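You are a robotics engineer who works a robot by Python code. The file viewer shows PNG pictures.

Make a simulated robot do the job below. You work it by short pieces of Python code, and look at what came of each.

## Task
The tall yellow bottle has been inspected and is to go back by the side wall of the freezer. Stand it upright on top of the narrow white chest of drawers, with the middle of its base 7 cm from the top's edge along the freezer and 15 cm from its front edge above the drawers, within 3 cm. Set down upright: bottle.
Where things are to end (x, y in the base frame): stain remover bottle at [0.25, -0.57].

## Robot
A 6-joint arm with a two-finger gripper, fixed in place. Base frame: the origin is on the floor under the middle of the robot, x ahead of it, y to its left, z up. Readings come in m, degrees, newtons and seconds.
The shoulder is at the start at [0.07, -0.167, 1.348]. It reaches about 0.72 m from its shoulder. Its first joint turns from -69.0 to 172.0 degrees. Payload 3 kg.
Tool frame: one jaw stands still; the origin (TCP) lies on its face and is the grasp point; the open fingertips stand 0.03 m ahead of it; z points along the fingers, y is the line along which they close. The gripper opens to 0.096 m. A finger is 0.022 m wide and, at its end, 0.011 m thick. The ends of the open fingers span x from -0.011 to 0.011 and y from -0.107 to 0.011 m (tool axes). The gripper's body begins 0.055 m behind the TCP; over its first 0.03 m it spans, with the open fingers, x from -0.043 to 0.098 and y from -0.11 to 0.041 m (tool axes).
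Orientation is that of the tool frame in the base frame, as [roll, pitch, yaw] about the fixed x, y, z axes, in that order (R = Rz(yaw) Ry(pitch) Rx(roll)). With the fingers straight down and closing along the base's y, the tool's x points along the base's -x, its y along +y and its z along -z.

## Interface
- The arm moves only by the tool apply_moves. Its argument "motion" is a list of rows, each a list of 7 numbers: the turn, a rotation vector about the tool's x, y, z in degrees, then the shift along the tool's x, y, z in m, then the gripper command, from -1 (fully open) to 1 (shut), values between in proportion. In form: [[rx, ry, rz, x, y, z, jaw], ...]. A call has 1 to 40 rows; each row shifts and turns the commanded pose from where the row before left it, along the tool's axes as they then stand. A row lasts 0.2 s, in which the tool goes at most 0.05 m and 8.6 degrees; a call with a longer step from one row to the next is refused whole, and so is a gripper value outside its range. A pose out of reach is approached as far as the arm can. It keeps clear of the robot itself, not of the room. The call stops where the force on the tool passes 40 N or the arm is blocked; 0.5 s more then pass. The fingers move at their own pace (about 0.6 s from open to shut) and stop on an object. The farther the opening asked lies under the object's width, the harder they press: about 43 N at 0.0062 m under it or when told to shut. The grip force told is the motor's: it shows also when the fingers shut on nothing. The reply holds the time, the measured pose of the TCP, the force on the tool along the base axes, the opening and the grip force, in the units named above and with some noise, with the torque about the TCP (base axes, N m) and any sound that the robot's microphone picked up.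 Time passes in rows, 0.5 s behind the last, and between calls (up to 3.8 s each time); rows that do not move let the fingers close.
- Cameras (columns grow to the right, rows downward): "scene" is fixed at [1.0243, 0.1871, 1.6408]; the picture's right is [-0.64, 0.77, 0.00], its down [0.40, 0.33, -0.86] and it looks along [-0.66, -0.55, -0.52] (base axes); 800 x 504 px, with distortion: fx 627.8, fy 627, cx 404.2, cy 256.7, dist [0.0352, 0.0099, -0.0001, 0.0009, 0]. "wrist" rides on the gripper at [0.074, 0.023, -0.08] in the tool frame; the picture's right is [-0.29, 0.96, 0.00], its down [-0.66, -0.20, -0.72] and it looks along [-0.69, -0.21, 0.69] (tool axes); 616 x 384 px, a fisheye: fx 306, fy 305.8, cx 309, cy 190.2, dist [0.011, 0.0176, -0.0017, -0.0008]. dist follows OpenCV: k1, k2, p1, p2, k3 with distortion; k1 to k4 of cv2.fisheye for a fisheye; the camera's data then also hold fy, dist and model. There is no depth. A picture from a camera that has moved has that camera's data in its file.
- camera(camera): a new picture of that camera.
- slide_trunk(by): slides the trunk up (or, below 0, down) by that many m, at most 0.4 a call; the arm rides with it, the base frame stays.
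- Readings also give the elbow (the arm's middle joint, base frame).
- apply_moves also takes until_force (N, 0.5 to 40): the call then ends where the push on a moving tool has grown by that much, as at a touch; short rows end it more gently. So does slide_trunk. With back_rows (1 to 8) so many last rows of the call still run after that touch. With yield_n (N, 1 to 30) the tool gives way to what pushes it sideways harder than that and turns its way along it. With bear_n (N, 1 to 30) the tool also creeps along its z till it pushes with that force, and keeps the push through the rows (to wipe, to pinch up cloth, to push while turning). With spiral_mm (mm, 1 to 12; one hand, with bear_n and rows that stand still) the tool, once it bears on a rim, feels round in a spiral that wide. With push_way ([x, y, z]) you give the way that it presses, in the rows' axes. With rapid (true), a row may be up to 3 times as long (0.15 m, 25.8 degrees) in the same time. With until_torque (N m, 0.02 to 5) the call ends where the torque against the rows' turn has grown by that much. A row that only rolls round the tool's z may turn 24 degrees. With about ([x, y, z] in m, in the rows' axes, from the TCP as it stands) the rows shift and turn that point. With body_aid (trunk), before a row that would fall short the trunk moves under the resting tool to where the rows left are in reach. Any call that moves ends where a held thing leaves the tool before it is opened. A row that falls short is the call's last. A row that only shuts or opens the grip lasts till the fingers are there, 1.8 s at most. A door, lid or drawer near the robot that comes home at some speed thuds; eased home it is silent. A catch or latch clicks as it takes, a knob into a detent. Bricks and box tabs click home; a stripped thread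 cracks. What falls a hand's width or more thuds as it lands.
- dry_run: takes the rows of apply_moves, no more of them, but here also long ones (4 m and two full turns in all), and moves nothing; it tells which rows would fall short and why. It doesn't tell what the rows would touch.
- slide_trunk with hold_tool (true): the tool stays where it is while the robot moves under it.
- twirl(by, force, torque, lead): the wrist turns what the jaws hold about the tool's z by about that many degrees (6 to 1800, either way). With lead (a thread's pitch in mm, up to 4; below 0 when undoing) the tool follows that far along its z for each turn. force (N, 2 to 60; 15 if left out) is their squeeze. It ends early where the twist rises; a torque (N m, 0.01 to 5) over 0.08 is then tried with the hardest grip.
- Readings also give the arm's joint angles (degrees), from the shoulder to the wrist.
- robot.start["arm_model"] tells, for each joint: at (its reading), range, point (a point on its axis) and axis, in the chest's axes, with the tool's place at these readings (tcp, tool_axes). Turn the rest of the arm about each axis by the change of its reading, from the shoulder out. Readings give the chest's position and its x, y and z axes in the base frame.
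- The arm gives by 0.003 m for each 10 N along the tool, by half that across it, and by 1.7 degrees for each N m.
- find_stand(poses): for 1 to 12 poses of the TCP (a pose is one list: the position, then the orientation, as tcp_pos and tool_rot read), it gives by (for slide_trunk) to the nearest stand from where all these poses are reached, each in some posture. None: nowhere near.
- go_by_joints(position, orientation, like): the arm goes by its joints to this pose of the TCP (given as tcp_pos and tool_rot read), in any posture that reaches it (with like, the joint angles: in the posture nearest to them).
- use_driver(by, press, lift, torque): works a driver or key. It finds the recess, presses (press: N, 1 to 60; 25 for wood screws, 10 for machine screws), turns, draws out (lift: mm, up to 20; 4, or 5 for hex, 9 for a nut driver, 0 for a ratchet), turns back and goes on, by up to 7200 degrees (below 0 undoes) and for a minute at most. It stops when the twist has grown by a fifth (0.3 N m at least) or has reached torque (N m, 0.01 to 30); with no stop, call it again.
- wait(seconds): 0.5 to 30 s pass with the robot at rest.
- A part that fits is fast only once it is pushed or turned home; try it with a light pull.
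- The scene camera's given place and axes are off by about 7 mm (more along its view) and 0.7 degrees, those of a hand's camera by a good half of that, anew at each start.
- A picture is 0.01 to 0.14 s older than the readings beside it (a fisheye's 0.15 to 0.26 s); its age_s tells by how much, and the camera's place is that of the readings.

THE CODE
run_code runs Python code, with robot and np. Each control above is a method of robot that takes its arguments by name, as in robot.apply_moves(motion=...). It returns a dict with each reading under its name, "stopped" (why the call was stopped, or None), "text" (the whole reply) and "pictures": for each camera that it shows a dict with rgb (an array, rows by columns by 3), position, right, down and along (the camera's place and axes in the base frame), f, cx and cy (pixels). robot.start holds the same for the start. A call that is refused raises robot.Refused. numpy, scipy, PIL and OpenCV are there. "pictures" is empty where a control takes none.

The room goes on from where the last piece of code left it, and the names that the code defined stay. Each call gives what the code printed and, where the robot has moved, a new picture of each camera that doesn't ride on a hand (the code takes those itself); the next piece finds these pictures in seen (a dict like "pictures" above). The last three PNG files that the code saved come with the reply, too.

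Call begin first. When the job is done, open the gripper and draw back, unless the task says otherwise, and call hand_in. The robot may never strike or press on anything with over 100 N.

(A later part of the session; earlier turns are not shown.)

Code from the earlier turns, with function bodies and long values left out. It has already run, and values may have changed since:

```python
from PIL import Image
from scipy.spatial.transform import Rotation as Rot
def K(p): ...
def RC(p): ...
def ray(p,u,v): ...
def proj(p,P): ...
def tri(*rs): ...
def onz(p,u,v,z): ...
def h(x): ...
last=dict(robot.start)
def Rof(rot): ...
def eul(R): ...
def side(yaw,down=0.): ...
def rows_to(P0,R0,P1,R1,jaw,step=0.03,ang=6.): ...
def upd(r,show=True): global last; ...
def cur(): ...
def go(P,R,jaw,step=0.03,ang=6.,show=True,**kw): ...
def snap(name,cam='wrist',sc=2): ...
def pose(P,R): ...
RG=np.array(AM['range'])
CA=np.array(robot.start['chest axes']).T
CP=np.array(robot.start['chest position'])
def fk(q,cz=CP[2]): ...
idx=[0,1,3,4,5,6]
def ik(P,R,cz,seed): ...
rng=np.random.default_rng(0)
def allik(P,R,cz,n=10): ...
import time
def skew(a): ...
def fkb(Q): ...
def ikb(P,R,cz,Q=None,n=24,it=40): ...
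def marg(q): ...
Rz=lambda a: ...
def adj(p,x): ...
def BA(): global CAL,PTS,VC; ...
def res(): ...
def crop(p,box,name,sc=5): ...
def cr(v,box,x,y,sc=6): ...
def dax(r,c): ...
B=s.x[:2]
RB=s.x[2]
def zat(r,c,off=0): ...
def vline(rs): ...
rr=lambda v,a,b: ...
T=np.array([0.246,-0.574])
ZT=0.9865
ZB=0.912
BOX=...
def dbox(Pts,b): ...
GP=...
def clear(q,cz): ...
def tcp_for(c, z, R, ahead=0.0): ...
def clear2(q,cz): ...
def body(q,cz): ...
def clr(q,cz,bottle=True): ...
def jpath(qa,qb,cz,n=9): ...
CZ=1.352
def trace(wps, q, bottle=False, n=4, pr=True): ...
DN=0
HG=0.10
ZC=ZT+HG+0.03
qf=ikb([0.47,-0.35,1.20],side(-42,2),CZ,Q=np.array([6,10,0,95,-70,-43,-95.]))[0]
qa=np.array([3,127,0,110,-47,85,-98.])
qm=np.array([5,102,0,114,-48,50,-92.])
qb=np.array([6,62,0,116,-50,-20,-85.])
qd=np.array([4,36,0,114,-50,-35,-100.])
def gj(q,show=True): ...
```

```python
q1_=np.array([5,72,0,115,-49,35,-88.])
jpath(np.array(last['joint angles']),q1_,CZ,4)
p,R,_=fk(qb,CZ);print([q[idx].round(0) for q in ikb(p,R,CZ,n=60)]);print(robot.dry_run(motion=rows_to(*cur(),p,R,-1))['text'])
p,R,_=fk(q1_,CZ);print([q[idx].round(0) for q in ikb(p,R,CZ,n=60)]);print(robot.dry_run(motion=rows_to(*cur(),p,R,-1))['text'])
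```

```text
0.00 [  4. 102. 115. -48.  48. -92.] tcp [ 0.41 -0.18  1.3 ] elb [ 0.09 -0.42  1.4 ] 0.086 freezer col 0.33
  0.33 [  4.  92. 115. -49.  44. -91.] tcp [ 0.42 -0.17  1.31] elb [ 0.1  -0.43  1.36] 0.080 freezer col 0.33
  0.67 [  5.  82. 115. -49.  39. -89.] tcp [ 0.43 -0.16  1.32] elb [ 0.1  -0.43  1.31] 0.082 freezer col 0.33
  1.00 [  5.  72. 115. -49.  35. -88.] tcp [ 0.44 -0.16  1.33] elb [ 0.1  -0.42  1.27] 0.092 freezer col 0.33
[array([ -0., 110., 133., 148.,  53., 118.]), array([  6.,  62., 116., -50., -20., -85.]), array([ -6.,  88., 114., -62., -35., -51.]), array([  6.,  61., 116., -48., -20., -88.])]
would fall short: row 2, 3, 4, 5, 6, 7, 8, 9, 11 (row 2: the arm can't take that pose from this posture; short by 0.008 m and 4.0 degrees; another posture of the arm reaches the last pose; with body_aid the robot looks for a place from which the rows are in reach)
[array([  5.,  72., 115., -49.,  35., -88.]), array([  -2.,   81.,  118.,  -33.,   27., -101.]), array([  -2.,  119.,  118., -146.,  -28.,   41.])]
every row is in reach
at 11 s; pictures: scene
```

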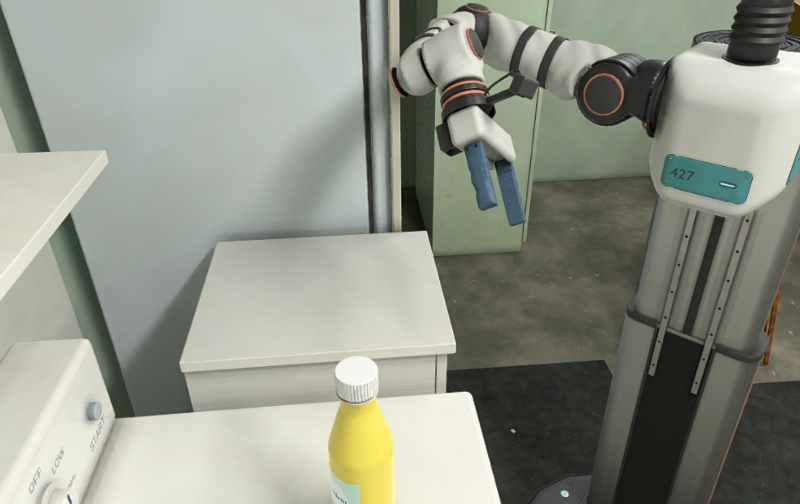

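```python
q1_=np.array([8,50,0,112,-50,35,-92.]);q2_=np.array([4,28,0,113,-52,-40,-105.])
qq=np.array(last['joint angles'])
for q in(q1_,q2_):
    jpath(qq,q,CZ,6);qq=q
    p,R,_=fk(q,CZ);print([q[idx].round(0).tolist() for q in ikb(p,R,CZ,n=60)])
r=gj(q1_)
```

```text
0.00 [  4. 102. 115. -48.  48. -92.] tcp [ 0.41 -0.18  1.3 ] elb [ 0.09 -0.42  1.4 ] 0.086 freezer col 0.33
  0.20 [  5.  92. 114. -49.  46. -92.] tcp [ 0.42 -0.17  1.31] elb [ 0.1  -0.43  1.36] 0.080 freezer col 0.33
  0.40 [  6.  81. 114. -49.  43. -92.] tcp [ 0.43 -0.17  1.32] elb [ 0.1  -0.43  1.31] 0.082 freezer col 0.34
  0.60 [  6.  71. 113. -49.  40. -92.] tcp [ 0.44 -0.16  1.33] elb [ 0.11 -0.41  1.26] 0.094 freezer col 0.34
  0.80 [  7.  60. 113. -50.  38. -92.] tcp [ 0.45 -0.16  1.34] elb [ 0.11 -0.4   1.22] 0.113 freezer col 0.34
  1.00 [  8.  50. 112. -50.  35. -92.] tcp [ 0.46 -0.16  1.35] elb [ 0.12 -0.37  1.18] 0.141 freezer col 0.33
[[8.0, 50.0, 112.0, -50.0, 35.0, -92.0], [-20.0, 122.0, 110.0, -111.0, -50.0, 12.0]]
  0.00 [  8.  50. 112. -50.  35. -92.] tcp [ 0.46 -0.16  1.35] elb [ 0.12 -0.37  1.18] 0.141 freezer col 0.33
  0.20 [  7.  46. 112. -50.  20. -95.] tcp [ 0.49 -0.19  1.36] elb [ 0.12 -0.35  1.17] 0.140 chest col 0.32
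  0.40 [  6.  41. 112. -51.   5. -97.] tcp [ 0.51 -0.23  1.36] elb [ 0.12 -0.34  1.15] 0.128 chest col 0.31
  0.60 [   6.   37.  113.  -51.  -10. -100.] tcp [ 0.52 -0.27  1.35] elb [ 0.12 -0.32  1.14] 0.117 chest col 0.29
  0.80 [   5.   32.  113.  -52.  -25. -102.] tcp [ 0.51 -0.32  1.33] elb [ 0.12 -0.31  1.13] 0.108 chest col 0.27
  1.00 [   4.   28.  113.  -52.  -40. -105.] tcp [ 0.5  -0.36  1.3 ] elb [ 0.11 -0.29  1.12] 0.103 chest col 0.26
[[3.0, 63.0, 129.0, 154.0, 63.0, 81.0], [4.0, 28.0, 113.0, -52.0, -40.0, -105.0], [-43.0, 119.0, 118.0, -25.0, -88.0, -31.0]]
Traceback (most recent call last):
  File "code18", line 7, in <module>
    r=gj(q1_)
  File "code15", line 7, in gj
    r=upd(robot.go_by_joints(position=[float(x) for x in p],orientation=[float(x) for x in eul(R)],like=[float(x) for x in q]),False)
          ~~~~~~~~~~~~~~~~~~^^^^^^^^^^^^^^^^^^^^^^^^^^^^^^^^^^^^^^^^^^^^^^^^^^^^^^^^^^^^^^^^^^^^^^^^^^^^^^^^^^^^^^^^^^^^^^^^^^
Refused: it found no way there; nothing moved
at 11 s; pictures: scene
```

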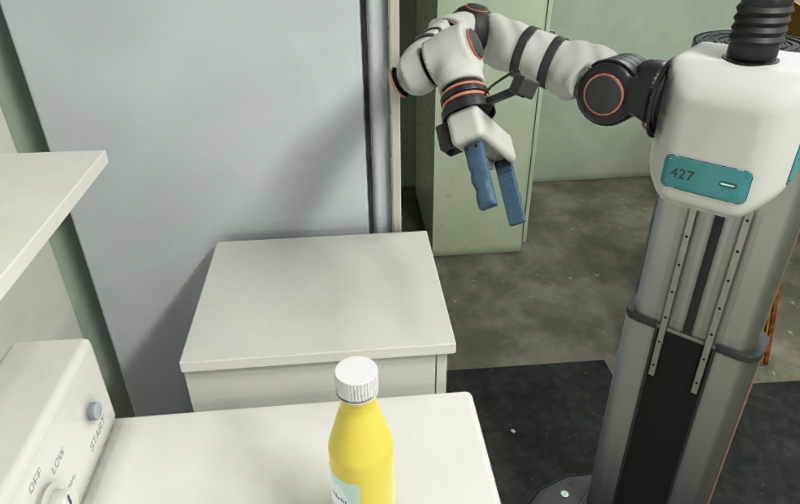

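```python
def jrows(qa,qb,n,jaw=-1):
    P0,R0=cur();cz=last['chest position'][2];rows=[]
    pa,Ra,_=fk(qa,cz);dp=P0-pa
    for s in np.linspace(0,1,n+1)[1:]:
        p,R,_=fk(qa+(qb-qa)*s,cz);p=p+dp
        rows+=rows_to(P0,R0,p,R,jaw,0.045,8);P0,R0=p,R
    return rows
qq=np.array(last['joint angles'])
for q in ([8,50,0,112,-50,35,-92.],[8,50,0,112,-50,60,-92.],[5,80,0,115,-49,45,-90.],[8,30,0,112,-50,60,-92.]):
    print(q,robot.dry_run(motion=jrows(qq,np.array(q),14))['text'])
for q in (q1_,q2_,qf):
    p,R,_=fk(q,CZ);print(robot.find_stand(poses=[pose(p,R)])['text'], '|',robot.dry_run(motion=rows_to(*cur(),p,R,-1))['text'])
```

```text
[8, 50, 0, 112, -50, 35, -92.0] every row is in reach
[8, 50, 0, 112, -50, 60, -92.0] every row is in reach
[5, 80, 0, 115, -49, 45, -90.0] every row is in reach
[8, 30, 0, 112, -50, 60, -92.0] every row is in reach
by: 0.0 | every row is in reach
by: 0.0 | would fall short: row 2, 3, 4, 5, 6, 7, 8, 9, 10, 11, 12, 13, 14, 15 (row 2: the arm can't take that pose from this posture; short by 0.01 m and 6.0 degrees; another posture of the arm reaches the last pose; with body_aid the robot looks for a place from which the rows are in reach)
by: 0.0 | would fall short: row 2, 3, 4, 5, 6, 7, 8, 9, 10, 11, 12, 13, 14, 15, 16, 17 (row 2: the arm can't take that pose from this posture; short by 0.01 m and 6.0 degrees; another posture of the arm reaches the last pose; with body_aid the robot looks for a place from which the rows are in reach)
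at 11 s; pictures: scene
```

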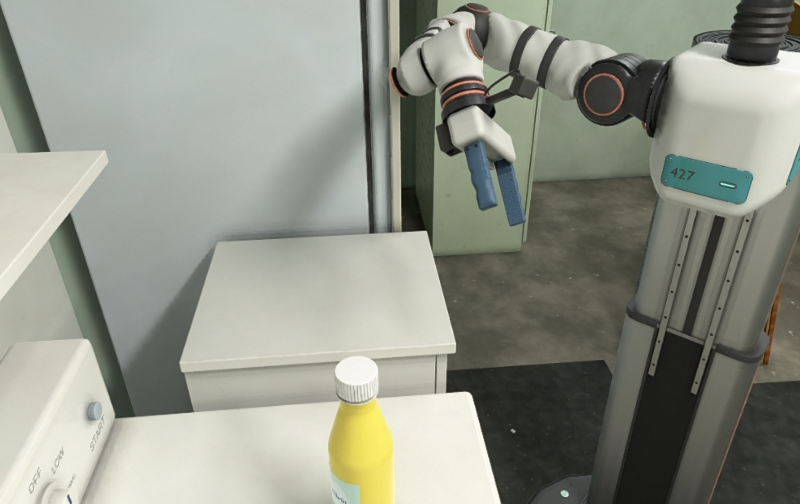

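```python
from PIL import ImageDraw
S1=adj(seen['scene'],CAL[:6])
qq=np.array(last['joint angles']);p,R,pts=fk(qq,last['chest position'][2])
box=(350,0,650,240);sc=4
im=Image.fromarray(S1['rgb']).crop(box).resize((1200,960),Image.BICUBIC);d=ImageDraw.Draw(im)
for P in list(pts)+[p]:
    uv=(proj(S1,P)-box[:2]+.5)*sc;rr_=0.055*S1['f']/((P-S1['position'])@S1['along'])*sc
    d.ellipse([*(uv-3),*(uv+3)],fill='red');d.ellipse([*(uv-rr_),*(uv+rr_)],outline='red')
im.save('ov.png')
def dets(Q):
    p,r,pts,axs=fkb(np.atleast_2d(Q));J=np.concatenate([np.cross(axs,p[:,None]-pts),axs],2);return np.linalg.det(J)*1000
print(dets(qq),dets(qf),dets(q1_),dets(q2_))
for q5 in (-130,-90,-50,-10,30):
    print('q5',q5)
    for q6 in (60,40,20,0,-20,-40,-60):
        print('%4d'%q6,dets(np.array([[5,q2,0,113,q5,q6,-90.] for q2 in range(120,29,-10)])).round(1))
```

```text
[-4.2161] [-7.7644] [4.3604] [-4.727]
q5 -130
  60 [-2.8 -1.1  0.6  2.2  3.8  5.3  6.6  7.7  8.6  9.2]
  40 [-1.7 -0.6  0.5  1.6  2.6  3.6  4.4  5.2  5.7  6.1]
  20 [-0.4 -0.   0.4  0.7  1.1  1.4  1.7  2.   2.1  2.3]
   0 [ 0.9  0.5  0.2 -0.2 -0.5 -0.9 -1.2 -1.5 -1.7 -1.9]
 -20 [ 2.1  1.  -0.  -1.1 -2.1 -3.1 -4.  -4.7 -5.3 -5.8]
 -40 [ 3.   1.4 -0.2 -1.9 -3.5 -4.9 -6.3 -7.4 -8.3 -9. ]
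 -60 [  3.6   1.6  -0.4  -2.4  -4.4  -6.2  -7.8  -9.2 -10.3 -11.1]
q5 -90
  60 [-5.1 -3.5 -1.8 -0.   1.8  3.5  5.1  6.6  7.9  8.9]
  40 [-3.8 -2.6 -1.3 -0.   1.3  2.6  3.8  4.9  5.8  6.6]
  20 [-2.  -1.4 -0.7 -0.   0.7  1.4  2.   2.6  3.1  3.5]
   0 [ 0.  0.  0.  0. -0. -0. -0. -0. -0. -0.]
 -20 [ 2.   1.4  0.7  0.  -0.7 -1.4 -2.  -2.6 -3.1 -3.5]
 -40 [ 3.8  2.6  1.3  0.  -1.3 -2.6 -3.8 -4.9 -5.8 -6.6]
 -60 [ 5.1  3.5  1.8  0.  -1.8 -3.5 -5.1 -6.6 -7.9 -8.9]
q5 -50
  60 [-7.8 -6.2 -4.4 -2.4 -0.4  1.6  3.6  5.5  7.2  8.7]
  40 [-6.3 -4.9 -3.5 -1.9 -0.2  1.4  3.   4.6  5.9  7.1]
  20 [-4.  -3.1 -2.1 -1.1 -0.   1.   2.1  3.1  3.9  4.7]
   0 [-1.2 -0.9 -0.5 -0.2  0.2  0.5  0.9  1.2  1.5  1.7]
 -20 [ 1.7  1.4  1.1  0.7  0.4 -0.  -0.4 -0.8 -1.2 -1.5]
 -40 [ 4.4  3.6  2.6  1.6  0.5 -0.6 -1.7 -2.7 -3.7 -4.5]
 -60 [ 6.6  5.3  3.8  2.2  0.6 -1.1 -2.8 -4.3 -5.8 -7. ]
q5 -10
  60 [-8.9 -7.4 -5.7 -3.8 -1.8  0.3  2.3  4.3  6.2  7.8]
  40 [-6.9 -5.7 -4.4 -3.  -1.4  0.1  1.7  3.2  4.7  6. ]
  20 [-4.  -3.4 -2.6 -1.8 -0.9 -0.   0.9  1.8  2.6  3.4]
   0 [-0.7 -0.6 -0.5 -0.4 -0.3 -0.2 -0.   0.1  0.3  0.4]
 -20 [ 2.7  2.2  1.6  1.   0.4 -0.3 -0.9 -1.5 -2.1 -2.6]
 -40 [ 5.8  4.7  3.6  2.3  1.  -0.4 -1.7 -3.  -4.3 -5.3]
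 -60 [ 8.1  6.7  5.1  3.3  1.5 -0.4 -2.3 -4.2 -5.9 -7.4]
q5 30
  60 [-8.1 -6.7 -5.1 -3.3 -1.4  0.5  2.3  4.2  5.9  7.4]
  40 [-5.7 -4.8 -3.8 -2.6 -1.3 -0.   1.3  2.5  3.7  4.8]
  20 [-2.7 -2.4 -2.  -1.5 -1.  -0.5  0.   0.6  1.1  1.6]
   0 [ 0.6  0.3 -0.  -0.3 -0.6 -0.9 -1.2 -1.4 -1.6 -1.7]
 -20 [ 3.9  3.   2.   0.9 -0.2 -1.2 -2.3 -3.3 -4.1 -4.9]
 -40 [ 6.7  5.3  3.7  2.1  0.3 -1.4 -3.1 -4.7 -6.2 -7.4]
 -60 [ 8.7  7.   5.   3.   0.8 -1.4 -3.5 -5.6 -7.5 -9.1]
at 11 s; pictures: ov.png
```

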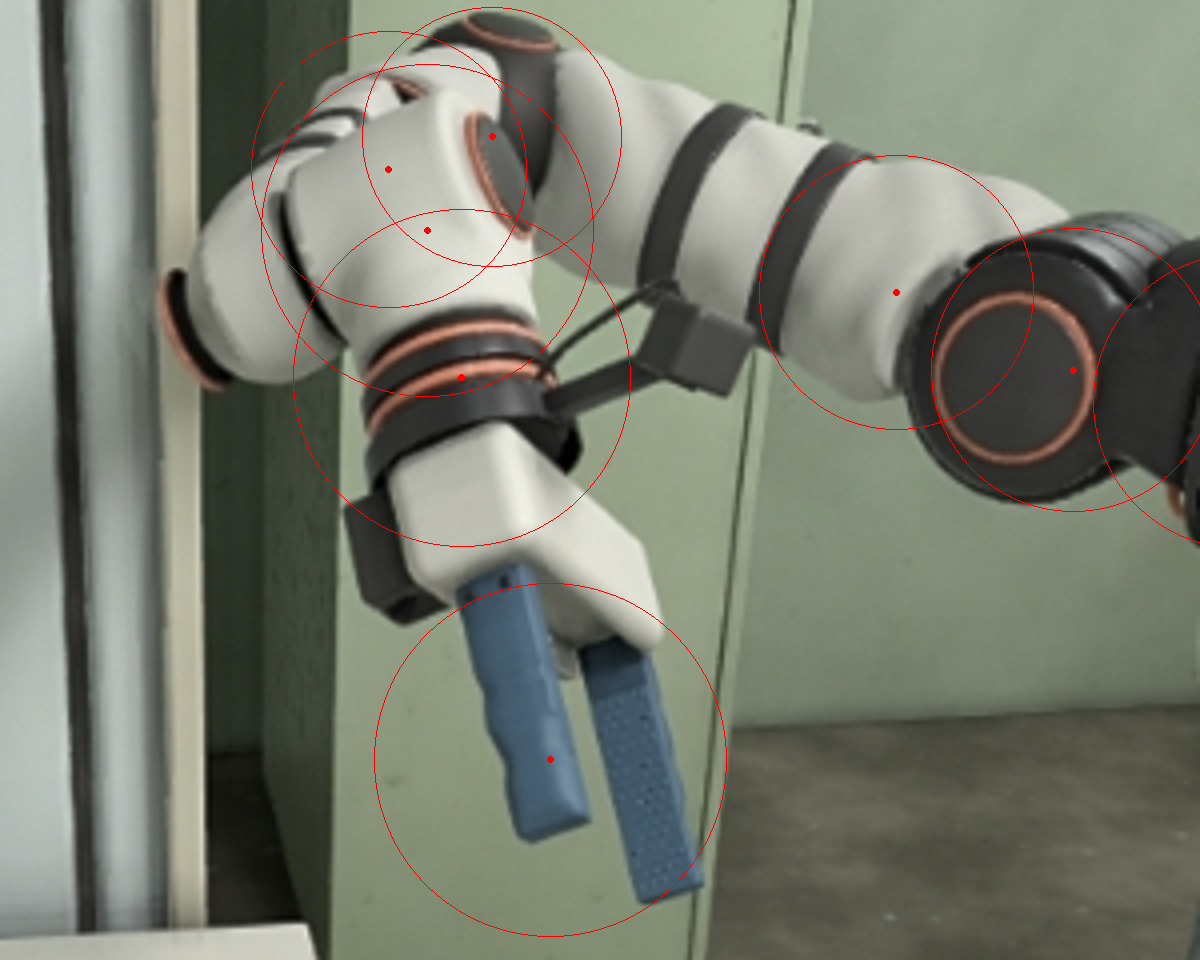

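```python
def axes(q):
    _,_,pts,axs=fkb(np.array(q,float)[None]);return (CA@axs[0].T).T
ax=axes(qq);a6=ax[4]
for s in(-.12,-.11,-.10,-.09,.03,.04): print(s,(proj(S1,pts[5]+a6*s)-box[:2]+.5)*4)
def body(q,cz):
    p,R,pts=fk(q,cz);ax=axes(q);a6=ax[4];a4=ax[2];S=[];r=[]
    w=pts[5]-a6*0.057
    for a,b,rad in((pts[1],pts[3],.05),(pts[3]-a4*.025,pts[3]+a4*.025,.048),(pts[3],pts[4],.048),(pts[4],w,.042),(pts[5]+a6*.005,pts[5]-a6*.075,.042),(pts[5],p-R[:,2]*.1,.045)):
        for s in np.linspace(0,1,8): S.append(a+(b-a)*s);r.append(rad)
    return np.r_[np.array(S),p+GP@R.T],np.r_[r,np.zeros(len(GP))],p,R,pts
WP=[[*B,ZB+HG,-25,1.28,.09],[*B,ZB+HG,-25,1.28,0],[*B,ZB+HG+.084,-25,1.364,0],[*B,ZC,-25,1.364,0],[.55,-.33,ZC,-45,1.364,0],[.42,-.47,ZC,-70,1.364,0],[.30,-.53,ZC,-95,1.364,0],[*T,ZC,-102,1.364,0],[*T,ZT+HG,-102,1.364,0],[*T,ZT+HG,-102,1.364,.09]]
o=trace(WP,np.array([10,-10,0,71,-116,-30,-72.]),n=1)
for P,R,c,q in o: print((-axes(q)[4]).round(2),fk(q,c)[2][5].round(3))
```

```text
-0.12 [128.6177 378.3179]
-0.11 [152.0705 366.7472]
-0.1 [175.7729 355.0479]
-0.09 [199.7294 343.2176]
0.03 [508.8928 190.0372]
0.04 [536.6364 176.244 ]
[  0.669  -0.166   1.012 -25.      1.28    0.09 ] [   9.  -11.   72. -116.  -30.  -72.] elb [ 0.14 -0.12  1.02] 0.017 dryer col 0.12
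[  0.669  -0.166   1.012 -25.      1.28    0.   ] [  30.   -2.   45. -120.  -31.  -58.] elb [ 0.22 -0.16  1.06] -0.006 dryer col 0.21
[  0.669  -0.166   1.096 -25.      1.364   0.   ] [  30.   -2.   45. -120.  -31.  -58.] elb [ 0.22 -0.16  1.14] 0.078 dryer col 0.21
[  0.669  -0.166   1.116 -25.      1.364   0.   ] [  29.   -3.   50. -114.  -29.  -66.] elb [ 0.22 -0.15  1.14] 0.094 dryer col 0.21
[  0.55   -0.33    1.116 -45.      1.364   0.   ] [  6.  10.  79. -84. -43. -84.] elb [ 0.13 -0.21  1.11] 0.024 chest col 0.18
[  0.42   -0.47    1.116 -70.      1.364   0.   ] [-10.  29.  91. -64. -71. -80.] elb [ 0.06 -0.3   1.13] 0.014 chest col 0.23
[  0.3    -0.53    1.116 -95.      1.364   0.   ] [-23.  40.  96. -48. -99. -72.] elb [ 0.02 -0.34  1.16] 0.017 chest col 0.27
[   0.246   -0.574    1.116 -102.       1.364    0.   ] [ -36.   54.   98.  -29. -106.  -57.] elb [ 0.   -0.38  1.22] 0.025 chest col 0.32
[   0.246   -0.574    1.086 -102.       1.364    0.   ] [ -29.   45.   89.  -39. -100.  -60.] elb [ 0.   -0.35  1.18] -0.007 chest col 0.29
[   0.246   -0.574    1.086 -102.       1.364    0.09 ] [ -22.   28.   96.  -59. -104.  -72.] elb [ 0.01 -0.29  1.13] 0.002 chest col 0.22
[-0.13 -0.28 -0.95] [ 0.4   -0.082  1.012]
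[-0.22 -0.48 -0.85] [ 0.481 -0.12   1.012]
[-0.22 -0.48 -0.85] [ 0.481 -0.12   1.096]
[-0.17 -0.36 -0.92] [ 0.481 -0.12   1.117]
[-0.07 -0.07 -0.99] [ 0.389 -0.222  1.117]
[-0.17 -0.06 -0.98] [ 0.32  -0.304  1.117]
[-0.31  0.03 -0.95] [ 0.279 -0.337  1.117]
[-0.53  0.11 -0.84] [ 0.249 -0.38   1.117]
[-0.49  0.1  -0.86] [ 0.249 -0.38   1.087]
[-0.3   0.06 -0.95] [ 0.267 -0.292  1.087]
at 11 s; pictures: none, as the robot has not moved
```

```python
def bodyb(Q,cz):
    p,R,pts,axs=fkb(Q);c=np.c_[np.full(len(Q),CP[0]),np.full(len(Q),CP[1]),np.broadcast_to(cz,len(Q))]
    p=p@CA.T+c;R=CA@R;pts=pts@CA.T+c[:,None];axs=axs@CA.T
    sh,el,f5,w6=pts[:,1],pts[:,2],pts[:,3],pts[:,4];a4,a6=axs[:,2],axs[:,4];w=w6-a6*.057
    S=[];r=[]
    for a,b,rad,n in((sh,el,.047,6),(el-a4*.02,el+a4*.02,.046,2),(el,f5,.044,3),(f5,w,.038,6),(w6+a6*.005,w6-a6*.07,.037,3),(w6,p-R[:,:,2]*.1,.042,4)):
        for s in np.linspace(0,1,n): S.append(a+(b-a)*s);r.append(rad)
    G=p[:,None]+np.einsum('nij,kj->nki',R,GP)
    return np.stack(S,1),np.array(r),G
def clrb(Q,cz):
    S,r,G=bodyb(Q,cz);n=len(Q)
    a=np.min([(dbox(S.reshape(-1,3),b).reshape(n,-1)-r).min(1) for b in BOX.values()],0)
    g=np.min([dbox(G.reshape(-1,3),b).reshape(n,-1).min(1) for b in BOX.values()],0)
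    col=(np.linalg.norm(S[:,6:,:2],axis=2)-r[6:]).min(1)
    return a,g,col
def ikm(Ps,Rs,czs,n=10,it=30,Q=None):
    m=len(Ps);Pc=(np.array(Ps)-np.c_[np.full(m,CP[0]),np.full(m,CP[1]),czs])@CA;Rc=CA.T@np.array(Rs)
    if Q is None: ii=np.repeat(np.arange(m),n);Q=rng.uniform(RG[:,0],RG[:,1],(m*n,7))
    else: ii=np.arange(m);Q=np.array(Q,float)
    Pc=Pc[ii];Rc=Rc[ii]
    for _ in range(it):
        p,r,pts,axs=fkb(Q);E=Rc@r.transpose(0,2,1)
        e=np.c_[(Pc-p)*4,Rot.from_matrix(E).as_rotvec()]
        J=np.concatenate([np.cross(axs,p[:,None]-pts)*4,axs],2)
        dq=np.linalg.solve(J@J.transpose(0,2,1)+1e-3*np.eye(6),J@e[...,None])[...,0]
        dq*=np.minimum(1,0.7/np.maximum(np.abs(dq).max(1,keepdims=True),1e-9))
        Q[:,idx]+=np.degrees(dq);Q[:,[4,6]]=(Q[:,[4,6]]+180)%360-180
        Q[:,[0,1,3,5]]=np.clip(Q[:,[0,1,3,5]],RG[[0,1,3,5],0],RG[[0,1,3,5],1])
    mg=np.minimum(Q-RG[:,0],RG[:,1]-Q)[:,idx].min(1)
    ok=(np.linalg.norm(e,axis=1)<3e-3)&(mg>0)
    ii,Q,mg=ii[ok],Q[ok],mg[ok]
    _,u_=np.unique(np.c_[ii,np.round(Q/4)],axis=0,return_index=True)
    return ii[u_],Q[u_],mg[u_]
def scan(c,zb,dn,hg,yaws,czs,ups=(0,)):
    g=[(y,cz) for y in yaws for cz in czs];Rs=[side(y,dn) for y,cz in g];Ps=np.array([tcp_for(c,zb+hg,R) for R in Rs]);cz=np.array([x[1] for x in g])
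    ii,Q,mg=ikm(Ps,Rs,cz,n=8,it=25)
    if not len(ii): return []
    a,h_,col=clrb(Q,cz[ii]);dt=dets(Q)
    return [(g[i],q,m,aa,hh,cc,d_) for i,q,m,aa,hh,cc,d_ in zip(ii,Q,mg,a,h_,col,dt)]
t0=time.time();RES={}
for dn in (0,12,25):
  for hg in (.10,.15):
    for nm,c,zb,yaws,czs in(('pick',B,ZB,range(-50,61,10),np.arange(.76,1.37,.075)),('place',T,ZT,range(-150,-49,10),[.7,.75,.8,.85,.9,.95,1.0,1.32,1.364])):
        L=[x for x in scan(c,zb,dn,hg,yaws,czs) if x[2]>6 and x[3]>.02 and x[4]>.02 and x[5]>.11 and abs(x[6])>1.5]
        RES[dn,hg,nm]=L;cl={}
        for x in L: cl.setdefault(('up' if x[1][1]>85 else 'dn','+' if x[1][5]>0 else '-',int(np.sign(x[1][4])),'hi' if x[0][1]>1.15 else 'lo'),[]).append(x)
        for k,v_ in sorted(cl.items()):
            x=max(v_,key=lambda x:min(x[2]/300,x[3],x[4]*1.5))
            print(dn,hg,nm,k,len(v_),np.round(x[0],2),x[1][idx].round(0),'m%.0f a%.3f h%.3f'%x[2:5])
print(time.time()-t0)
```

```text
0 0.1 pick ('dn', '+', -1, 'hi') 1 [10.    1.28] [  33.    3.   41.  -36.   20. -143.] m26 a0.021 h0.057
0 0.1 pick ('dn', '+', 1, 'hi') 10 [-20.     1.28] [ 25.  -2.  73. 110.  22.  68.] m21 a0.058 h0.057
0 0.1 pick ('dn', '+', 1, 'lo') 4 [-30.     1.13] [ 32.  -5.  92. 130.  44.  36.] m18 a0.039 h0.057
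0 0.1 pick ('dn', '-', 1, 'hi') 3 [20.    1.28] [ 36.  13.  55.  98. -27.  93.] m36 a0.034 h0.057
0 0.1 place ('dn', '-', -1, 'hi') 1 [-80.     1.36] [-58.  65.  97. -34. -90. -35.] m8 a0.035 h0.026
0 0.1 place ('up', '+', -1, 'lo') 9 [-90.    0.8] [  38.  133.   89. -137.   89.   51.] m14 a0.058 h0.028
0 0.15 pick ('dn', '+', -1, 'hi') 2 [10.    1.36] [  37.    2.   31.  -27.   25. -153.] m19 a0.074 h0.107
0 0.15 pick ('dn', '+', 1, 'hi') 12 [-10.     1.36] [ 26.   3.  67. 110.   9.  73.] m26 a0.097 h0.107
0 0.15 pick ('dn', '+', 1, 'lo') 5 [-30.     1.13] [ 36.  -4.  95. 135.  50.  29.] m19 a0.043 h0.107
0 0.15 pick ('dn', '-', -1, 'hi') 13 [-20.     1.36] [  31.    1.   38. -135.  -28.  -40.] m24 a0.063 h0.107
0 0.15 pick ('dn', '-', -1, 'lo') 7 [-20.     1.13] [  36.  -12.   78.  -55.  -33. -140.] m11 a0.046 h0.107
0 0.15 pick ('dn', '-', 1, 'hi') 7 [10.    1.36] [ 32.  10.  57. 101. -15.  88.] m33 a0.087 h0.107
0 0.15 pick ('dn', '-', 1, 'lo') 1 [50.    1.13] [ 72.  19.  32.  90. -67. 106.] m30 a0.043 h0.107
0 0.15 place ('up', '+', -1, 'hi') 1 [-130.      1.32] [ -60.  125.   82. -111.  106.  147.] m6 a0.108 h0.055
0 0.15 place ('up', '+', -1, 'lo') 6 [-90.     0.85] [  38.  133.   89. -137.   89.   51.] m14 a0.092 h0.028
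0 0.15 place ('up', '-', 1, 'lo') 10 [-70.     0.75] [  33.  136.   82.   59.  -69. -132.] m11 a0.040 h0.025
12 0.1 pick ('dn', '+', -1, 'hi') 1 [10.    1.36] [  42.    2.   17.  -33.   22. -150.] m15 a0.068 h0.069
12 0.1 pick ('dn', '+', 1, 'hi') 10 [-20.     1.36] [ 30.  -0.  58. 117.  22.  66.] m23 a0.079 h0.069
12 0.1 pick ('dn', '+', 1, 'lo') 6 [-40.     1.13] [ 39. -10.  89. 125.  62.  35.] m13 a0.058 h0.069
12 0.1 pick ('dn', '-', -1, 'hi') 12 [-10.     1.21] [  30.   -7.   74.  -32.  -28. -154.] m16 a0.062 h0.069
12 0.1 pick ('dn', '-', -1, 'lo') 7 [-20.     1.13] [  36.  -13.   78.  -46.  -43. -148.] m10 a0.047 h0.069
12 0.1 pick ('dn', '-', 1, 'hi') 4 [30.    1.28] [ 44.  13.  48.  77. -41. 109.] m36 a0.063 h0.069
12 0.1 pick ('dn', '-', 1, 'lo') 1 [50.    1.06] [ 90.  16.  10.  73. -70. 106.] m8 a0.045 h0.069
12 0.1 place ('dn', '-', -1, 'hi') 2 [-100.      1.36] [ -45.   64.  104.  -11. -102.  -47.] m13 a0.053 h0.031
12 0.1 place ('up', '+', -1, 'hi') 1 [-120.      1.32] [ -56.  118.   90. -120.   96.  150.] m10 a0.079 h0.045
12 0.1 place ('up', '+', -1, 'lo') 6 [-100.      0.85] [  30.  134.   86. -131.  102.   58.] m13 a0.079 h0.031
12 0.1 place ('up', '-', 1, 'hi') 1 [-130.      1.32] [ -58.  113.  105.   67. -105.  -10.] m8 a0.079 h0.054
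12 0.1 place ('up', '-', 1, 'lo') 3 [-70.     0.75] [  35.  134.   86.   66.  -79. -133.] m13 a0.035 h0.024
12 0.15 pick ('dn', '+', -1, 'hi') 7 [20.    1.36] [  41.    9.   25.  -66.   29. -116.] m23 a0.072 h0.119
12 0.15 pick ('dn', '+', 1, 'hi') 11 [-20.     1.36] [ 27.   2.  71. 137.  28.  45.] m25 a0.106 h0.119
12 0.15 pick ('dn', '+', 1, 'lo') 9 [-40.     1.13] [ 44. -10.  90. 127.  67.  30.] m13 a0.072 h0.119
12 0.15 pick ('dn', '-', -1, 'hi') 14 [0.   1.36] [  30.   -0.   48.  -49.   -0. -131.] m23 a0.084 h0.119
12 0.15 pick ('dn', '-', -1, 'lo') 9 [-20.     1.13] [  42.  -14.   81.  -42.  -50. -155.] m9 a0.069 h0.119
12 0.15 pick ('dn', '-', 1, 'hi') 9 [20.    1.36] [ 36.   9.  56.  66. -29. 120.] m32 a0.109 h0.119
12 0.15 pick ('dn', '-', 1, 'lo') 3 [50.    1.13] [ 74.  17.  35.  74. -71. 116.] m33 a0.056 h0.119
12 0.15 place ('up', '+', -1, 'hi') 1 [-130.      1.32] [ -43.  114.   87. -119.  107.  141.] m8 a0.110 h0.054
12 0.15 place ('up', '+', -1, 'lo') 8 [-100.     0.9] [  30.  134.   86. -131.  102.   58.] m13 a0.107 h0.031
12 0.15 place ('up', '-', 1, 'hi') 1 [-150.      1.32] [ -56.  124.   92.   94. -107.  -15.] m8 a0.129 h0.042
12 0.15 place ('up', '-', 1, 'lo') 7 [-90.     0.85] [  33.  125.   97.   46. -102. -117.] m13 a0.048 h0.027
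25 0.1 pick ('dn', '+', -1, 'hi') 6 [0.   1.36] [  35.    9.   38. -133.   11.  -42.] m31 a0.067 h0.077
25 0.1 pick ('dn', '+', 1, 'hi') 9 [-30.     1.36] [ 34.  -2.  58. 132.  40.  53.] m21 a0.100 h0.077
25 0.1 pick ('dn', '+', 1, 'lo') 6 [-40.     1.13] [ 46.  -7.  85. 136.  76.  30.] m16 a0.058 h0.077
25 0.1 pick ('dn', '-', -1, 'hi') 12 [-20.     1.36] [  34.   -5.   37.  -75.  -23. -100.] m18 a0.081 h0.077
25 0.1 pick ('dn', '-', -1, 'lo') 6 [-20.     1.13] [  43.  -13.   77.  -35.  -60. -157.] m10 a0.063 h0.077
25 0.1 pick ('dn', '-', 1, 'hi') 7 [20.    1.36] [ 44.   7.  40.  53. -31. 125.] m30 a0.100 h0.077
25 0.1 place ('dn', '+', -1, 'hi') 1 [-120.      1.36] [ -25.   83.   93. -150.  106.  128.] m9 a0.080 h0.044
25 0.1 place ('up', '+', -1, 'hi') 2 [-130.      1.32] [ -42.  110.   86. -115.   97.  141.] m18 a0.100 h0.053
25 0.1 place ('up', '+', -1, 'lo') 7 [-90.     0.85] [  32.  135.   75. -115.   96.   47.] m12 a0.086 h0.027
25 0.1 place ('up', '-', 1, 'hi') 2 [-120.      1.36] [ -48.   90.  109.   40. -104.  -23.] m11 a0.088 h0.044
25 0.1 place ('up', '-', 1, 'lo') 5 [-80.    0.8] [  31.  134.   87.   70.  -94. -125.] m13 a0.060 h0.024
25 0.15 pick ('dn', '+', -1, 'hi') 7 [10.    1.36] [  36.   13.   45. -125.   25.  -50.] m36 a0.094 h0.127
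25 0.15 pick ('dn', '+', -1, 'lo') 1 [40.    1.13] [  70.   20.   30. -117.   67.  -65.] m28 a0.032 h0.127
25 0.15 pick ('dn', '+', 1, 'hi') 9 [-30.     1.36] [ 32.  -1.  70. 140.  48.  42.] m22 a0.128 h0.127
25 0.15 pick ('dn', '+', 1, 'lo') 6 [-40.     1.13] [ 52.  -7.  86. 137.  81.  26.] m16 a0.049 h0.127
25 0.15 pick ('dn', '-', -1, 'hi') 12 [-10.     1.36] [  31.   -6.   58.  -31.  -28. -151.] m17 a0.127 h0.127
25 0.15 pick ('dn', '-', -1, 'lo') 11 [-30.     0.91] [  93.  -13.   45.  -38.  -82. -152.] m10 a0.037 h0.127
25 0.15 pick ('dn', '-', 1, 'hi') 9 [40.    1.28] [ 57.  13.  43.  60. -60. 120.] m36 a0.126 h0.127
25 0.15 pick ('dn', '-', 1, 'lo') 1 [40.    1.13] [ 66.  13.  57.  51. -75. 140.] m32 a0.024 h0.127
25 0.15 place ('up', '+', -1, 'hi') 1 [-150.      1.32] [-46. 119.  70. -94. 103. 138.] m12 a0.121 h0.041
25 0.15 place ('up', '+', -1, 'lo') 6 [-90.    0.9] [  32.  135.   75. -115.   96.   47.] m12 a0.086 h0.027
25 0.15 place ('up', '-', 1, 'hi') 1 [-140.      1.36] [ -45.  107.  103.   74. -105.  -15.] m10 a0.096 h0.052
25 0.15 place ('up', '-', 1, 'lo') 4 [-80.     0.85] [  31.  134.   87.   70.  -94. -125.] m13 a0.069 h0.024
4.357895851135254
at 11 s; pictures: none, as the robot has not moved
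```

```python
def sol(c,z,yw,dn,cz,seed,back=0):
    R=side(yw,dn);zh=np.array([np.cos(np.radians(yw)),np.sin(np.radians(yw)),0])
    P=tcp_for(c,z,R)-zh*back
    ss=ikb(P,R,cz,Q=np.array(seed,float),it=40)
    if not ss: return None
    q=ss[0];a,g,col=clrb(q[None],cz);return q,marg(q),a[0],g[0],col[0],dets(q)[0]
fmt=lambda s: 'none' if s is None else '%s m%.0f a%.3f h%.3f col%.2f det%.1f'%(s[0][idx].round(0).astype(int).tolist(),*s[1:])
for dn in (8,12,16):
  for hg in (.075,.09,.105):
    for yw in (-95,-103,-110,-117):
        s0=sol(T,ZT+hg,yw,dn,1.364,[-35,55,0,98,-20,-104,-55]);s1=sol(T,ZT+hg+.02,yw,dn,1.364,s0[0]) if s0 else None
        if s1: print(dn,hg,yw,fmt(s0),'|',fmt(s1))
```

```text
8 0.075 -95 [-38, 50, 94, -31, -93, -54] m22 a0.011 h0.029 col0.31 det-9.3 | [-44, 58, 100, -23, -97, -49] m18 a0.035 h0.029 col0.33 det-5.4
8 0.075 -103 [-29, 44, 90, -32, -98, -60] m17 a0.005 h0.033 col0.29 det-11.7 | [-33, 50, 96, -27, -102, -58] m13 a0.025 h0.033 col0.31 det-8.7
8 0.075 -110 [-21, 41, 86, -33, -102, -63] m13 a0.003 h0.037 col0.28 det-13.5 | [-24, 45, 91, -29, -106, -63] m9 a0.023 h0.037 col0.29 det-11.0
8 0.075 -117 [-14, 38, 81, -35, -106, -65] m9 a0.002 h0.040 col0.27 det-15.2 | [-16, 42, 86, -31, -109, -66] m6 a0.021 h0.043 col0.28 det-13.0
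8 0.09 -103 [-32, 48, 94, -28, -101, -59] m14 a0.020 h0.033 col0.30 det-9.5 | [-37, 56, 100, -20, -105, -55] m10 a0.042 h0.033 col0.33 det-6.0
8 0.09 -110 [-23, 44, 90, -30, -105, -63] m10 a0.018 h0.037 col0.29 det-11.7 | [-26, 49, 95, -25, -109, -62] m6 a0.038 h0.037 col0.31 det-8.9
8 0.09 -117 [-16, 41, 84, -32, -109, -66] m6 a0.016 h0.043 col0.28 det-13.6 | [-18, 45, 89, -28, -112, -66] m3 a0.036 h0.043 col0.29 det-11.2
8 0.105 -103 [-35, 54, 99, -23, -104, -57] m11 a0.037 h0.033 col0.32 det-6.9 | [-45, 67, 106, -8, -109, -46] m6 a0.065 h0.033 col0.36 det-1.7
8 0.105 -110 [-26, 48, 94, -26, -108, -63] m7 a0.033 h0.037 col0.30 det-9.6 | [-30, 54, 99, -20, -112, -60] m3 a0.054 h0.037 col0.32 det-6.4
8 0.105 -117 [-17, 43, 88, -29, -111, -66] m4 a0.031 h0.043 col0.29 det-11.8 | [-20, 48, 93, -25, -115, -66] m0 a0.051 h0.043 col0.30 det-9.3
12 0.075 -103 [-31, 48, 94, -25, -98, -58] m17 a0.019 h0.033 col0.30 det-9.6 | [-36, 55, 100, -18, -103, -55] m12 a0.042 h0.033 col0.33 det-6.1
12 0.075 -110 [-23, 44, 90, -27, -103, -62] m12 a0.017 h0.037 col0.29 det-11.7 | [-26, 49, 95, -22, -107, -61] m8 a0.038 h0.037 col0.31 det-8.9
12 0.075 -117 [-16, 40, 84, -29, -107, -65] m8 a0.016 h0.042 col0.28 det-13.5 | [-18, 44, 90, -25, -111, -65] m4 a0.036 h0.042 col0.29 det-11.2
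12 0.09 -103 [-35, 53, 99, -20, -102, -56] m13 a0.036 h0.033 col0.32 det-7.0 | [-44, 67, 106, -6, -106, -46] m9 a0.064 h0.033 col0.35 det-1.9
12 0.09 -110 [-26, 47, 94, -23, -106, -62] m9 a0.032 h0.037 col0.30 det-9.6 | [-30, 54, 99, -16, -110, -59] m5 a0.054 h0.037 col0.32 det-6.4
12 0.09 -117 [-17, 43, 88, -26, -110, -65] m5 a0.031 h0.042 col0.29 det-11.8 | [-20, 48, 93, -21, -113, -64] m2 a0.051 h0.042 col0.30 det-9.2
12 0.105 -110 [-29, 52, 98, -18, -109, -60] m6 a0.048 h0.037 col0.32 det-7.3 | [-35, 62, 104, -7, -113, -53] m2 a0.073 h0.037 col0.34 det-3.3
16 0.075 -103 [-35, 53, 98, -17, -99, -55] m16 a0.035 h0.033 col0.32 det-7.1 | [-44, 66, 105, -4, -103, -45] m12 a0.063 h0.033 col0.35 det-2.1
16 0.075 -110 [-26, 47, 94, -20, -104, -61] m11 a0.032 h0.037 col0.30 det-9.6 | [-30, 54, 99, -13, -108, -57] m7 a0.054 h0.037 col0.32 det-6.4
16 0.075 -117 [-18, 43, 88, -22, -108, -64] m7 a0.030 h0.042 col0.29 det-11.7 | [-20, 48, 93, -17, -112, -63] m3 a0.051 h0.042 col0.30 det-9.1
16 0.09 -110 [-29, 52, 98, -15, -107, -59] m8 a0.048 h0.037 col0.32 det-7.3 | [-35, 62, 104, -3, -110, -51] m5 a0.073 h0.037 col0.34 det-3.2
16 0.09 -117 [-20, 47, 92, -18, -111, -63] m4 a0.045 h0.042 col0.30 det-9.8 | [-23, 52, 97, -12, -114, -61] m1 a0.067 h0.042 col0.32 det-6.9
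at 11 s; pictures: none, as the robot has not moved
```

```python
for dn in (0,5):
  for hg in (.07,.085):
    for yw in (-85,-92,-100,-108):
        s0=sol(T,ZT+hg,yw,dn,1.364,[-31,60,0,101,155,105,117]);s1=sol(T,ZT+hg+.02,yw,dn,1.364,s0[0]) if s0 else None
        if s0: print(dn,hg,yw,fmt(s0),'|',fmt(s1))
def trace2(wps,q,dn,n=2):
    prev=None;out=[]
    for w in wps:
        w=np.array(w,float)
        for s in ([1] if prev is None else np.linspace(0,1,n+1)[1:]):
            x=w if prev is None else prev+(w-prev)*s
            r=sol(x[:2],x[2],x[3],dn,x[4],q,x[5]);print(x.round(3),fmt(r))
            if r: q=r[0];out.append(q)
        prev=w
    return out
DN=10;HG=.09;zg=ZB+HG;zt=ZT+HG
for yw in (-10,-18,-25):
  for cz in (1.2,1.24,1.28):
    s0=sol(B,zg,yw,DN,cz,[30,-7,0,74,-32,-28,-154]);print(yw,cz,fmt(s0),'|',fmt(sol(B,zg,yw,DN,cz,s0[0],.085)) if s0 else '')
o=trace2([[*B,zg+.134,-18,1.364,0],[.55,-.33,zt+.05,-42,1.364,0],[.42,-.47,zt+.045,-70,1.364,0],[.31,-.52,zt+.035,-95,1.364,0],[*T,zt+.02,-104,1.364,0],[*T,zt,-104,1.364,0],[*T,zt+.01,-104,1.364,.10]],[30,-7,0,74,-52,-28,-134],DN,3)
```

```text
0 0.07 -85 [-42, 69, 102, 155, 98, 128] m9 a0.028 h0.027 col0.36 det9.4 | none
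0 0.07 -92 [-36, 64, 101, 155, 101, 121] m9 a0.028 h0.027 col0.35 det10.5 | [-40, 73, 104, 163, 105, 126] m1 a0.048 h0.029 col0.37 det8.4
0 0.07 -100 [-28, 59, 98, 153, 106, 115] m9 a0.028 h0.027 col0.34 det11.7 | [-31, 66, 101, 161, 109, 118] m3 a0.048 h0.032 col0.35 det9.8
0 0.07 -108 [-21, 55, 94, 151, 111, 109] m4 a0.028 h0.027 col0.33 det12.6 | [-23, 60, 98, 157, 114, 111] m1 a0.048 h0.037 col0.34 det11.0
0 0.085 -85 [-46, 76, 104, 162, 100, 132] m2 a0.043 h0.027 col0.37 det7.6 | none
0 0.085 -92 [-39, 70, 103, 161, 104, 125] m3 a0.043 h0.029 col0.36 det8.9 | none
0 0.085 -100 [-30, 64, 101, 159, 108, 117] m5 a0.043 h0.032 col0.35 det10.3 | none
0 0.085 -108 [-22, 59, 97, 155, 113, 110] m2 a0.043 h0.037 col0.34 det11.4 | none
5 0.07 -100 [-30, 65, 100, 164, 105, 119] m0 a0.037 h0.032 col0.35 det10.6 | none
5 0.07 -108 [-22, 60, 96, 161, 110, 113] m3 a0.037 h0.032 col0.34 det11.8 | none
-10 1.2 [29, -7, 73, -36, -25, -151] m16 a0.046 h0.057 col0.20 det-8.2 | [12, -16, 100, -30, -32, -167] m5 a0.065 h0.057 col0.12 det-7.5
-10 1.24 [28, -5, 63, -52, -16, -131] m18 a0.034 h0.057 col0.20 det-5.2 | [9, -13, 92, -37, -23, -156] m10 a0.065 h0.057 col0.12 det-5.8
-10 1.28 [28, 1, 52, -93, -9, -84] m24 a0.017 h0.057 col0.22 det-4.1 | [8, -8, 82, -58, -15, -130] m15 a0.046 h0.057 col0.13 det-3.8
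-18 1.2 [29, -9, 68, -58, -28, -130] m14 a0.033 h0.057 col0.20 det-9.9 | [12, -20, 93, -55, -30, -146] m3 a0.065 h0.057 col0.11 det-7.7
-18 1.24 [28, -6, 60, -73, -23, -110] m17 a0.021 h0.057 col0.20 det-8.6 | [10, -16, 86, -66, -25, -129] m7 a0.057 h0.057 col0.11 det-7.4
-18 1.28 [28, -3, 51, -94, -19, -85] m20 a0.017 h0.057 col0.21 det-8.3 | [9, -11, 78, -82, -21, -106] m12 a0.041 h0.057 col0.12 det-7.9
-25 1.2 [30, -10, 65, -71, -33, -117] m13 a0.024 h0.057 col0.20 det-12.6 | [13, -23, 87, -74, -33, -128] m0 a0.065 h0.057 col0.11 det-10.0
-25 1.24 [29, -8, 57, -82, -30, -101] m15 a0.018 h0.057 col0.20 det-12.0 | [11, -19, 81, -83, -31, -113] m4 a0.057 h0.057 col0.11 det-10.6
-25 1.28 [29, -5, 48, -96, -28, -83] m18 a0.018 h0.057 col0.21 det-11.5 | [11, -15, 74, -94, -29, -97] m8 a0.049 h0.057 col0.12 det-11.6
[  0.669  -0.166   1.136 -18.      1.364   0.   ] [28, -7, 62, -68, -24, -116] m16 a0.131 h0.191 col0.20 det-8.9
[  0.629  -0.221   1.133 -26.      1.364   0.   ] [20, -3, 75, -64, -31, -117] m20 a0.113 h0.160 col0.18 det-10.8
[  0.59   -0.275   1.13  -34.      1.364   0.   ] [13, 2, 83, -62, -37, -115] m25 a0.094 h0.125 col0.17 det-11.9
[  0.55   -0.33    1.126 -42.      1.364   0.   ] [7, 9, 89, -60, -45, -110] m32 a0.079 h0.107 col0.18 det-12.6
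[  0.507  -0.377   1.125 -51.333   1.364   0.   ] [1, 15, 94, -58, -54, -104] m38 a0.069 h0.106 col0.19 det-13.1
[  0.463  -0.423   1.123 -60.667   1.364   0.   ] [-5, 23, 98, -55, -64, -97] m46 a0.064 h0.104 col0.22 det-13.0
[  0.42   -0.47    1.122 -70.      1.364   0.   ] [-10, 32, 99, -49, -75, -90] m40 a0.062 h0.102 col0.25 det-12.1
[  0.383  -0.487   1.118 -78.333   1.364   0.   ] [-14, 34, 101, -47, -84, -86] m31 a0.059 h0.099 col0.25 det-11.7
[  0.347  -0.503   1.115 -86.667   1.364   0.   ] [-18, 37, 102, -44, -92, -81] m23 a0.056 h0.096 col0.27 det-11.0
[  0.31   -0.52    1.112 -95.      1.364   0.   ] [-21, 41, 102, -39, -101, -76] m14 a0.054 h0.092 col0.28 det-9.9
[  0.289  -0.538   1.106 -98.      1.364   0.   ] [-26, 46, 102, -32, -103, -69] m12 a0.051 h0.086 col0.30 det-8.5
[   0.267   -0.556    1.102 -101.       1.364    0.   ] [-31, 52, 102, -25, -105, -62] m10 a0.050 h0.060 col0.32 det-6.8
[   0.246   -0.574    1.096 -104.       1.364    0.   ] [-38, 58, 102, -16, -106, -54] m9 a0.050 h0.033 col0.33 det-4.9
[   0.246   -0.574    1.09  -104.       1.364    0.   ] [-35, 55, 100, -19, -105, -56] m10 a0.042 h0.033 col0.32 det-6.3
[   0.246   -0.574    1.083 -104.       1.364    0.   ] [-33, 52, 98, -22, -103, -58] m12 a0.035 h0.033 col0.32 det-7.6
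[   0.246   -0.574    1.076 -104.       1.364    0.   ] [-32, 50, 96, -25, -102, -59] m13 a0.027 h0.033 col0.31 det-8.7
[   0.246   -0.574    1.08  -104.       1.364    0.033] [-28, 43, 99, -32, -105, -65] m10 a0.027 h0.061 col0.29 det-10.0
[   0.246   -0.574    1.083 -104.       1.364    0.067] [-24, 35, 101, -41, -107, -71] m8 a0.030 h0.064 col0.26 det-11.4
[   0.246   -0.574    1.086 -104.       1.364    0.1  ] [-20, 27, 103, -50, -108, -77] m7 a0.035 h0.067 col0.22 det-12.7
at 11 s; pictures: none, as the robot has not moved
```

```python
def chk(qa,qb,cz,n=12):
    Q=np.array([qa+(qb-qa)*s for s in np.linspace(0,1,n)]);a,g,col=clrb(Q,cz);S,r,G=bodyb(Q,cz)
    A=np.concatenate([S,G],1);rr_=np.r_[r,np.zeros(G.shape[1])]
    b=(np.hypot(np.maximum(np.linalg.norm(A[...,:2]-B,axis=2)-RB,0),np.maximum(A[...,2]-1.2,0))-rr_).min()
    d_=dets(Q);print('arm %.3f hand %.3f col %.2f bottle %.3f det %.1f..%.1f'%(a.min(),g.min(),col.min(),b,d_.min(),d_.max()),fk(qb,cz)[0].round(2))
    return min(a.min(),g.min(),b)
way=[np.array(x,float) for x in([8,102,0,114,-10,45,-120],[10,98,0,114,35,35,-140],[10,82,0,114,40,18,-140],[10,66,0,114,40,0,-140],[8,52,0,114,35,-20,-140],[6,36,0,114,0,-35,-130],[4,26,0,113,-50,-40,-108])]
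qq=np.array(last['joint angles'])
for q in way: chk(qq,q,CZ);qq=q
chk(qq,qf,CZ)
for q in way[:2]:
    try: gj(q)
    except robot.Refused as e: print(e);break
```

```text
arm 0.090 hand 0.237 col 0.38 bottle 0.210 det -5.0..-4.2 [ 0.41 -0.16  1.43]
arm 0.089 hand 0.337 col 0.38 bottle 0.299 det -5.0..-3.0 [ 0.44 -0.22  1.53]
arm 0.088 hand 0.324 col 0.39 bottle 0.302 det -3.0..-0.9 [ 0.49 -0.28  1.49]
arm 0.088 hand 0.320 col 0.37 bottle 0.246 det -1.1..-0.7 [ 0.53 -0.31  1.41]
arm 0.103 hand 0.259 col 0.34 bottle 0.155 det -3.1..-1.1 [ 0.56 -0.32  1.31]
arm 0.129 hand 0.219 col 0.28 bottle 0.097 det -4.5..-3.1 [ 0.55 -0.34  1.25]
arm 0.113 hand 0.219 col 0.24 bottle 0.097 det -4.8..-4.2 [ 0.5  -0.35  1.29]
arm 0.111 hand 0.172 col 0.17 bottle 0.120 det -7.8..-4.8 [ 0.47 -0.35  1.2 ]
12.8 None [7.4, 102.3, 0.0, 114.8, -10.0, 44.0, -120.2] [0.4049, -0.157, 1.4268] [0.0901, -0.4243, 1.4054] [1.4, 0.0, -0.4] [0.0002, -0.0037, 1.3535]
14.2 None [9.6, 97.6, 0.0, 114.9, 35.4, 34.4, -141.4] [0.4407, -0.2172, 1.5324] [0.0928, -0.4278, 1.3841] [0.3, 0.2, -0.2] [0.0003, -0.0037, 1.3535]
at 14 s; pictures: scene
```

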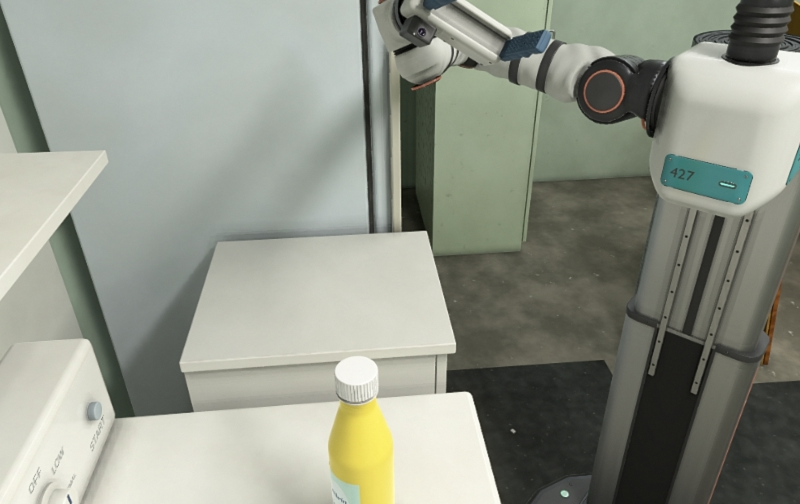

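```python
for q in way[2:]+[qf]:
    try: r=gj(q)
    except robot.Refused as e: print('refused',q,e);break
    if r['stopped'] or np.abs(np.array(r['joint angles'])-q).max()>20: print('deviates');break
```

```text
15.3 None [9.6, 81.4, 0.0, 114.9, 41.4, 17.6, -142.4] [0.4915, -0.2766, 1.4907] [0.1023, -0.4249, 1.3112] [0.4, 0.1, 0.2] [0.0003, -0.0034, 1.3535]
16.6 None [10.0, 64.7, 0.0, 114.5, 40.8, -0.6, -142.2] [0.531, -0.3102, 1.4133] [0.118, -0.4046, 1.244] [-0.4, 0.1, 0.0] [0.0002, -0.0037, 1.3535]
17.8 None [8.0, 50.3, 0.0, 114.2, 34.1, -20.5, -140.9] [0.5566, -0.3206, 1.3072] [0.1208, -0.3692, 1.187] [0.1, 0.9, 0.1] [0.0003, -0.0037, 1.3535]
19.1 None [5.9, 34.8, 0.0, 113.8, -0.3, -34.7, -130.9] [0.5484, -0.3395, 1.2546] [0.1177, -0.3196, 1.1369] [0.1, 0.2, 0.5] [0.0006, -0.0033, 1.3535]
20.6 None [3.6, 25.1, 0.0, 112.6, -51.5, -39.3, -107.5] [0.5011, -0.354, 1.2903] [0.1131, -0.2768, 1.1145] [0.4, -0.5, 0.1] [0.0004, -0.0034, 1.3535]
21.7 None [-1.6, 10.0, 0.0, 112.0, -58.6, -50.1, -118.8] [0.4702, -0.3496, 1.2015] [0.0914, -0.2103, 1.092] [-0.6, -0.4, -0.1] [-0.0005, -0.0015, 1.3527]
at 22 s; pictures: scene
```

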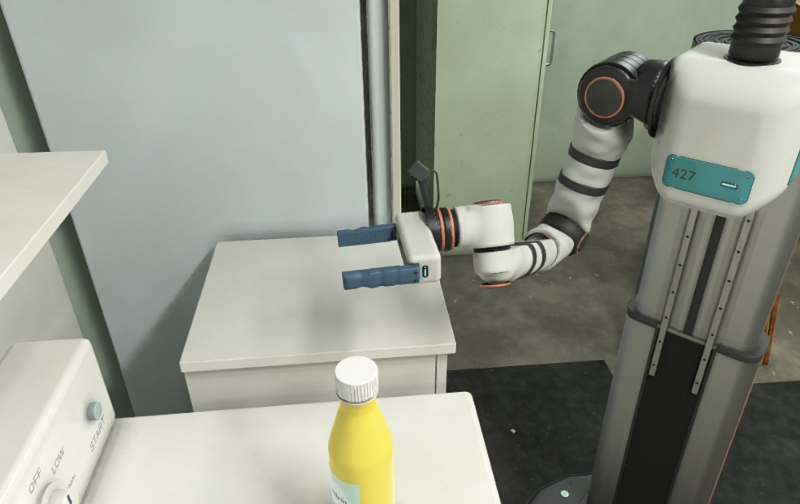

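```python
upd(robot.slide_trunk(by=0.012))
W5=snap('w5');S2=robot.camera(camera='scene')['pictures']['scene']
def overlay(S,box,name,sc=4):
    S=adj(S,CAL[:6]);q=np.array(last['joint angles']);A,r,G=bodyb(q[None],last['chest position'][2])
    dp=np.array(last['tcp_pos'])-fk(q,last['chest position'][2])[0];print('model err',dp)
    im=Image.fromarray(S['rgb']).crop(box).resize(((box[2]-box[0])*sc,(box[3]-box[1])*sc),Image.BICUBIC);d=ImageDraw.Draw(im)
    for P,rad in list(zip(A[0],r))+[(g,.002) for g in G[0]]:
        P=P+dp;uv=(proj(S,P)-box[:2]+.5)*sc;k=rad*S['f']/((P-S['position'])@S['along'])*sc
        d.ellipse([*(uv-k),*(uv+k)],outline='red')
    im.save(name+'.png')
overlay(S2,(320,130,620,320),'ov')
def tpose(c,z,yw,back=0,dn=None):
    R=side(yw,DN if dn is None else dn);zh=np.array([np.cos(np.radians(yw)),np.sin(np.radians(yw)),0])
    return tcp_for(c,z,R)-zh*back,R
def chain(ps,jaw,step=.03,ang=6):
    P0,R0=cur();rows=[]
    for P,R in ps: rows+=rows_to(P0,R0,P,R,jaw,step,ang);P0,R0=P,R
    return rows
cz=last['chest position'][2];zu=zg+cz-1.23
print(robot.dry_run(motion=chain([tpose(B,zu,-10,.11),tpose(B,zu,-10,0)],-1))['text'])
print(robot.dry_run(motion=chain([tpose([.42,-.47],zt+.045,-70),tpose([.31,-.52],zt+.035,-95),tpose(T,zt+.025,-104),tpose(T,zt-.005,-104),tpose(T,zt+.01,-104,.1)],-1))['text'])
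```

```text
clock: 22.5
tcp_pos: [0.4701, -0.3498, 1.2128]
tool_rot: [175.7, -87.9, -37.7]
contact_force: [0.5, -0.5, -0.2]
ft_torque: [0.0, -0.03, 0.01]
finger_gap: 0.0961
gripper_force: 0.0
joint angles: [-1.3, 9.7, 0.0, 112.0, -58.6, -50.2, -119.1]
elbow: [0.0921, -0.209, 1.0994]
trunk travel left (down, up): [-0.938, 0.002]
chest position: [0.0004, -0.0029, 1.3641]
chest axes: [[1.0, 0.0, -0.0002], [0.0, 1.0, 0.0016], [0.0002, -0.0016, 1.0]]
model err [-0.0003 -0.0024  0.0044]
would fall short: row 5, 6, 7 (row 5: the arm would meet the robot's body; short by 0.006 m and 1.0 degrees; another posture of the arm reaches the last pose; with body_aid the robot looks for a place from which the rows are in reach)
every row is in reach
at 22 s; pictures: scene, w5.png, ov.png
```

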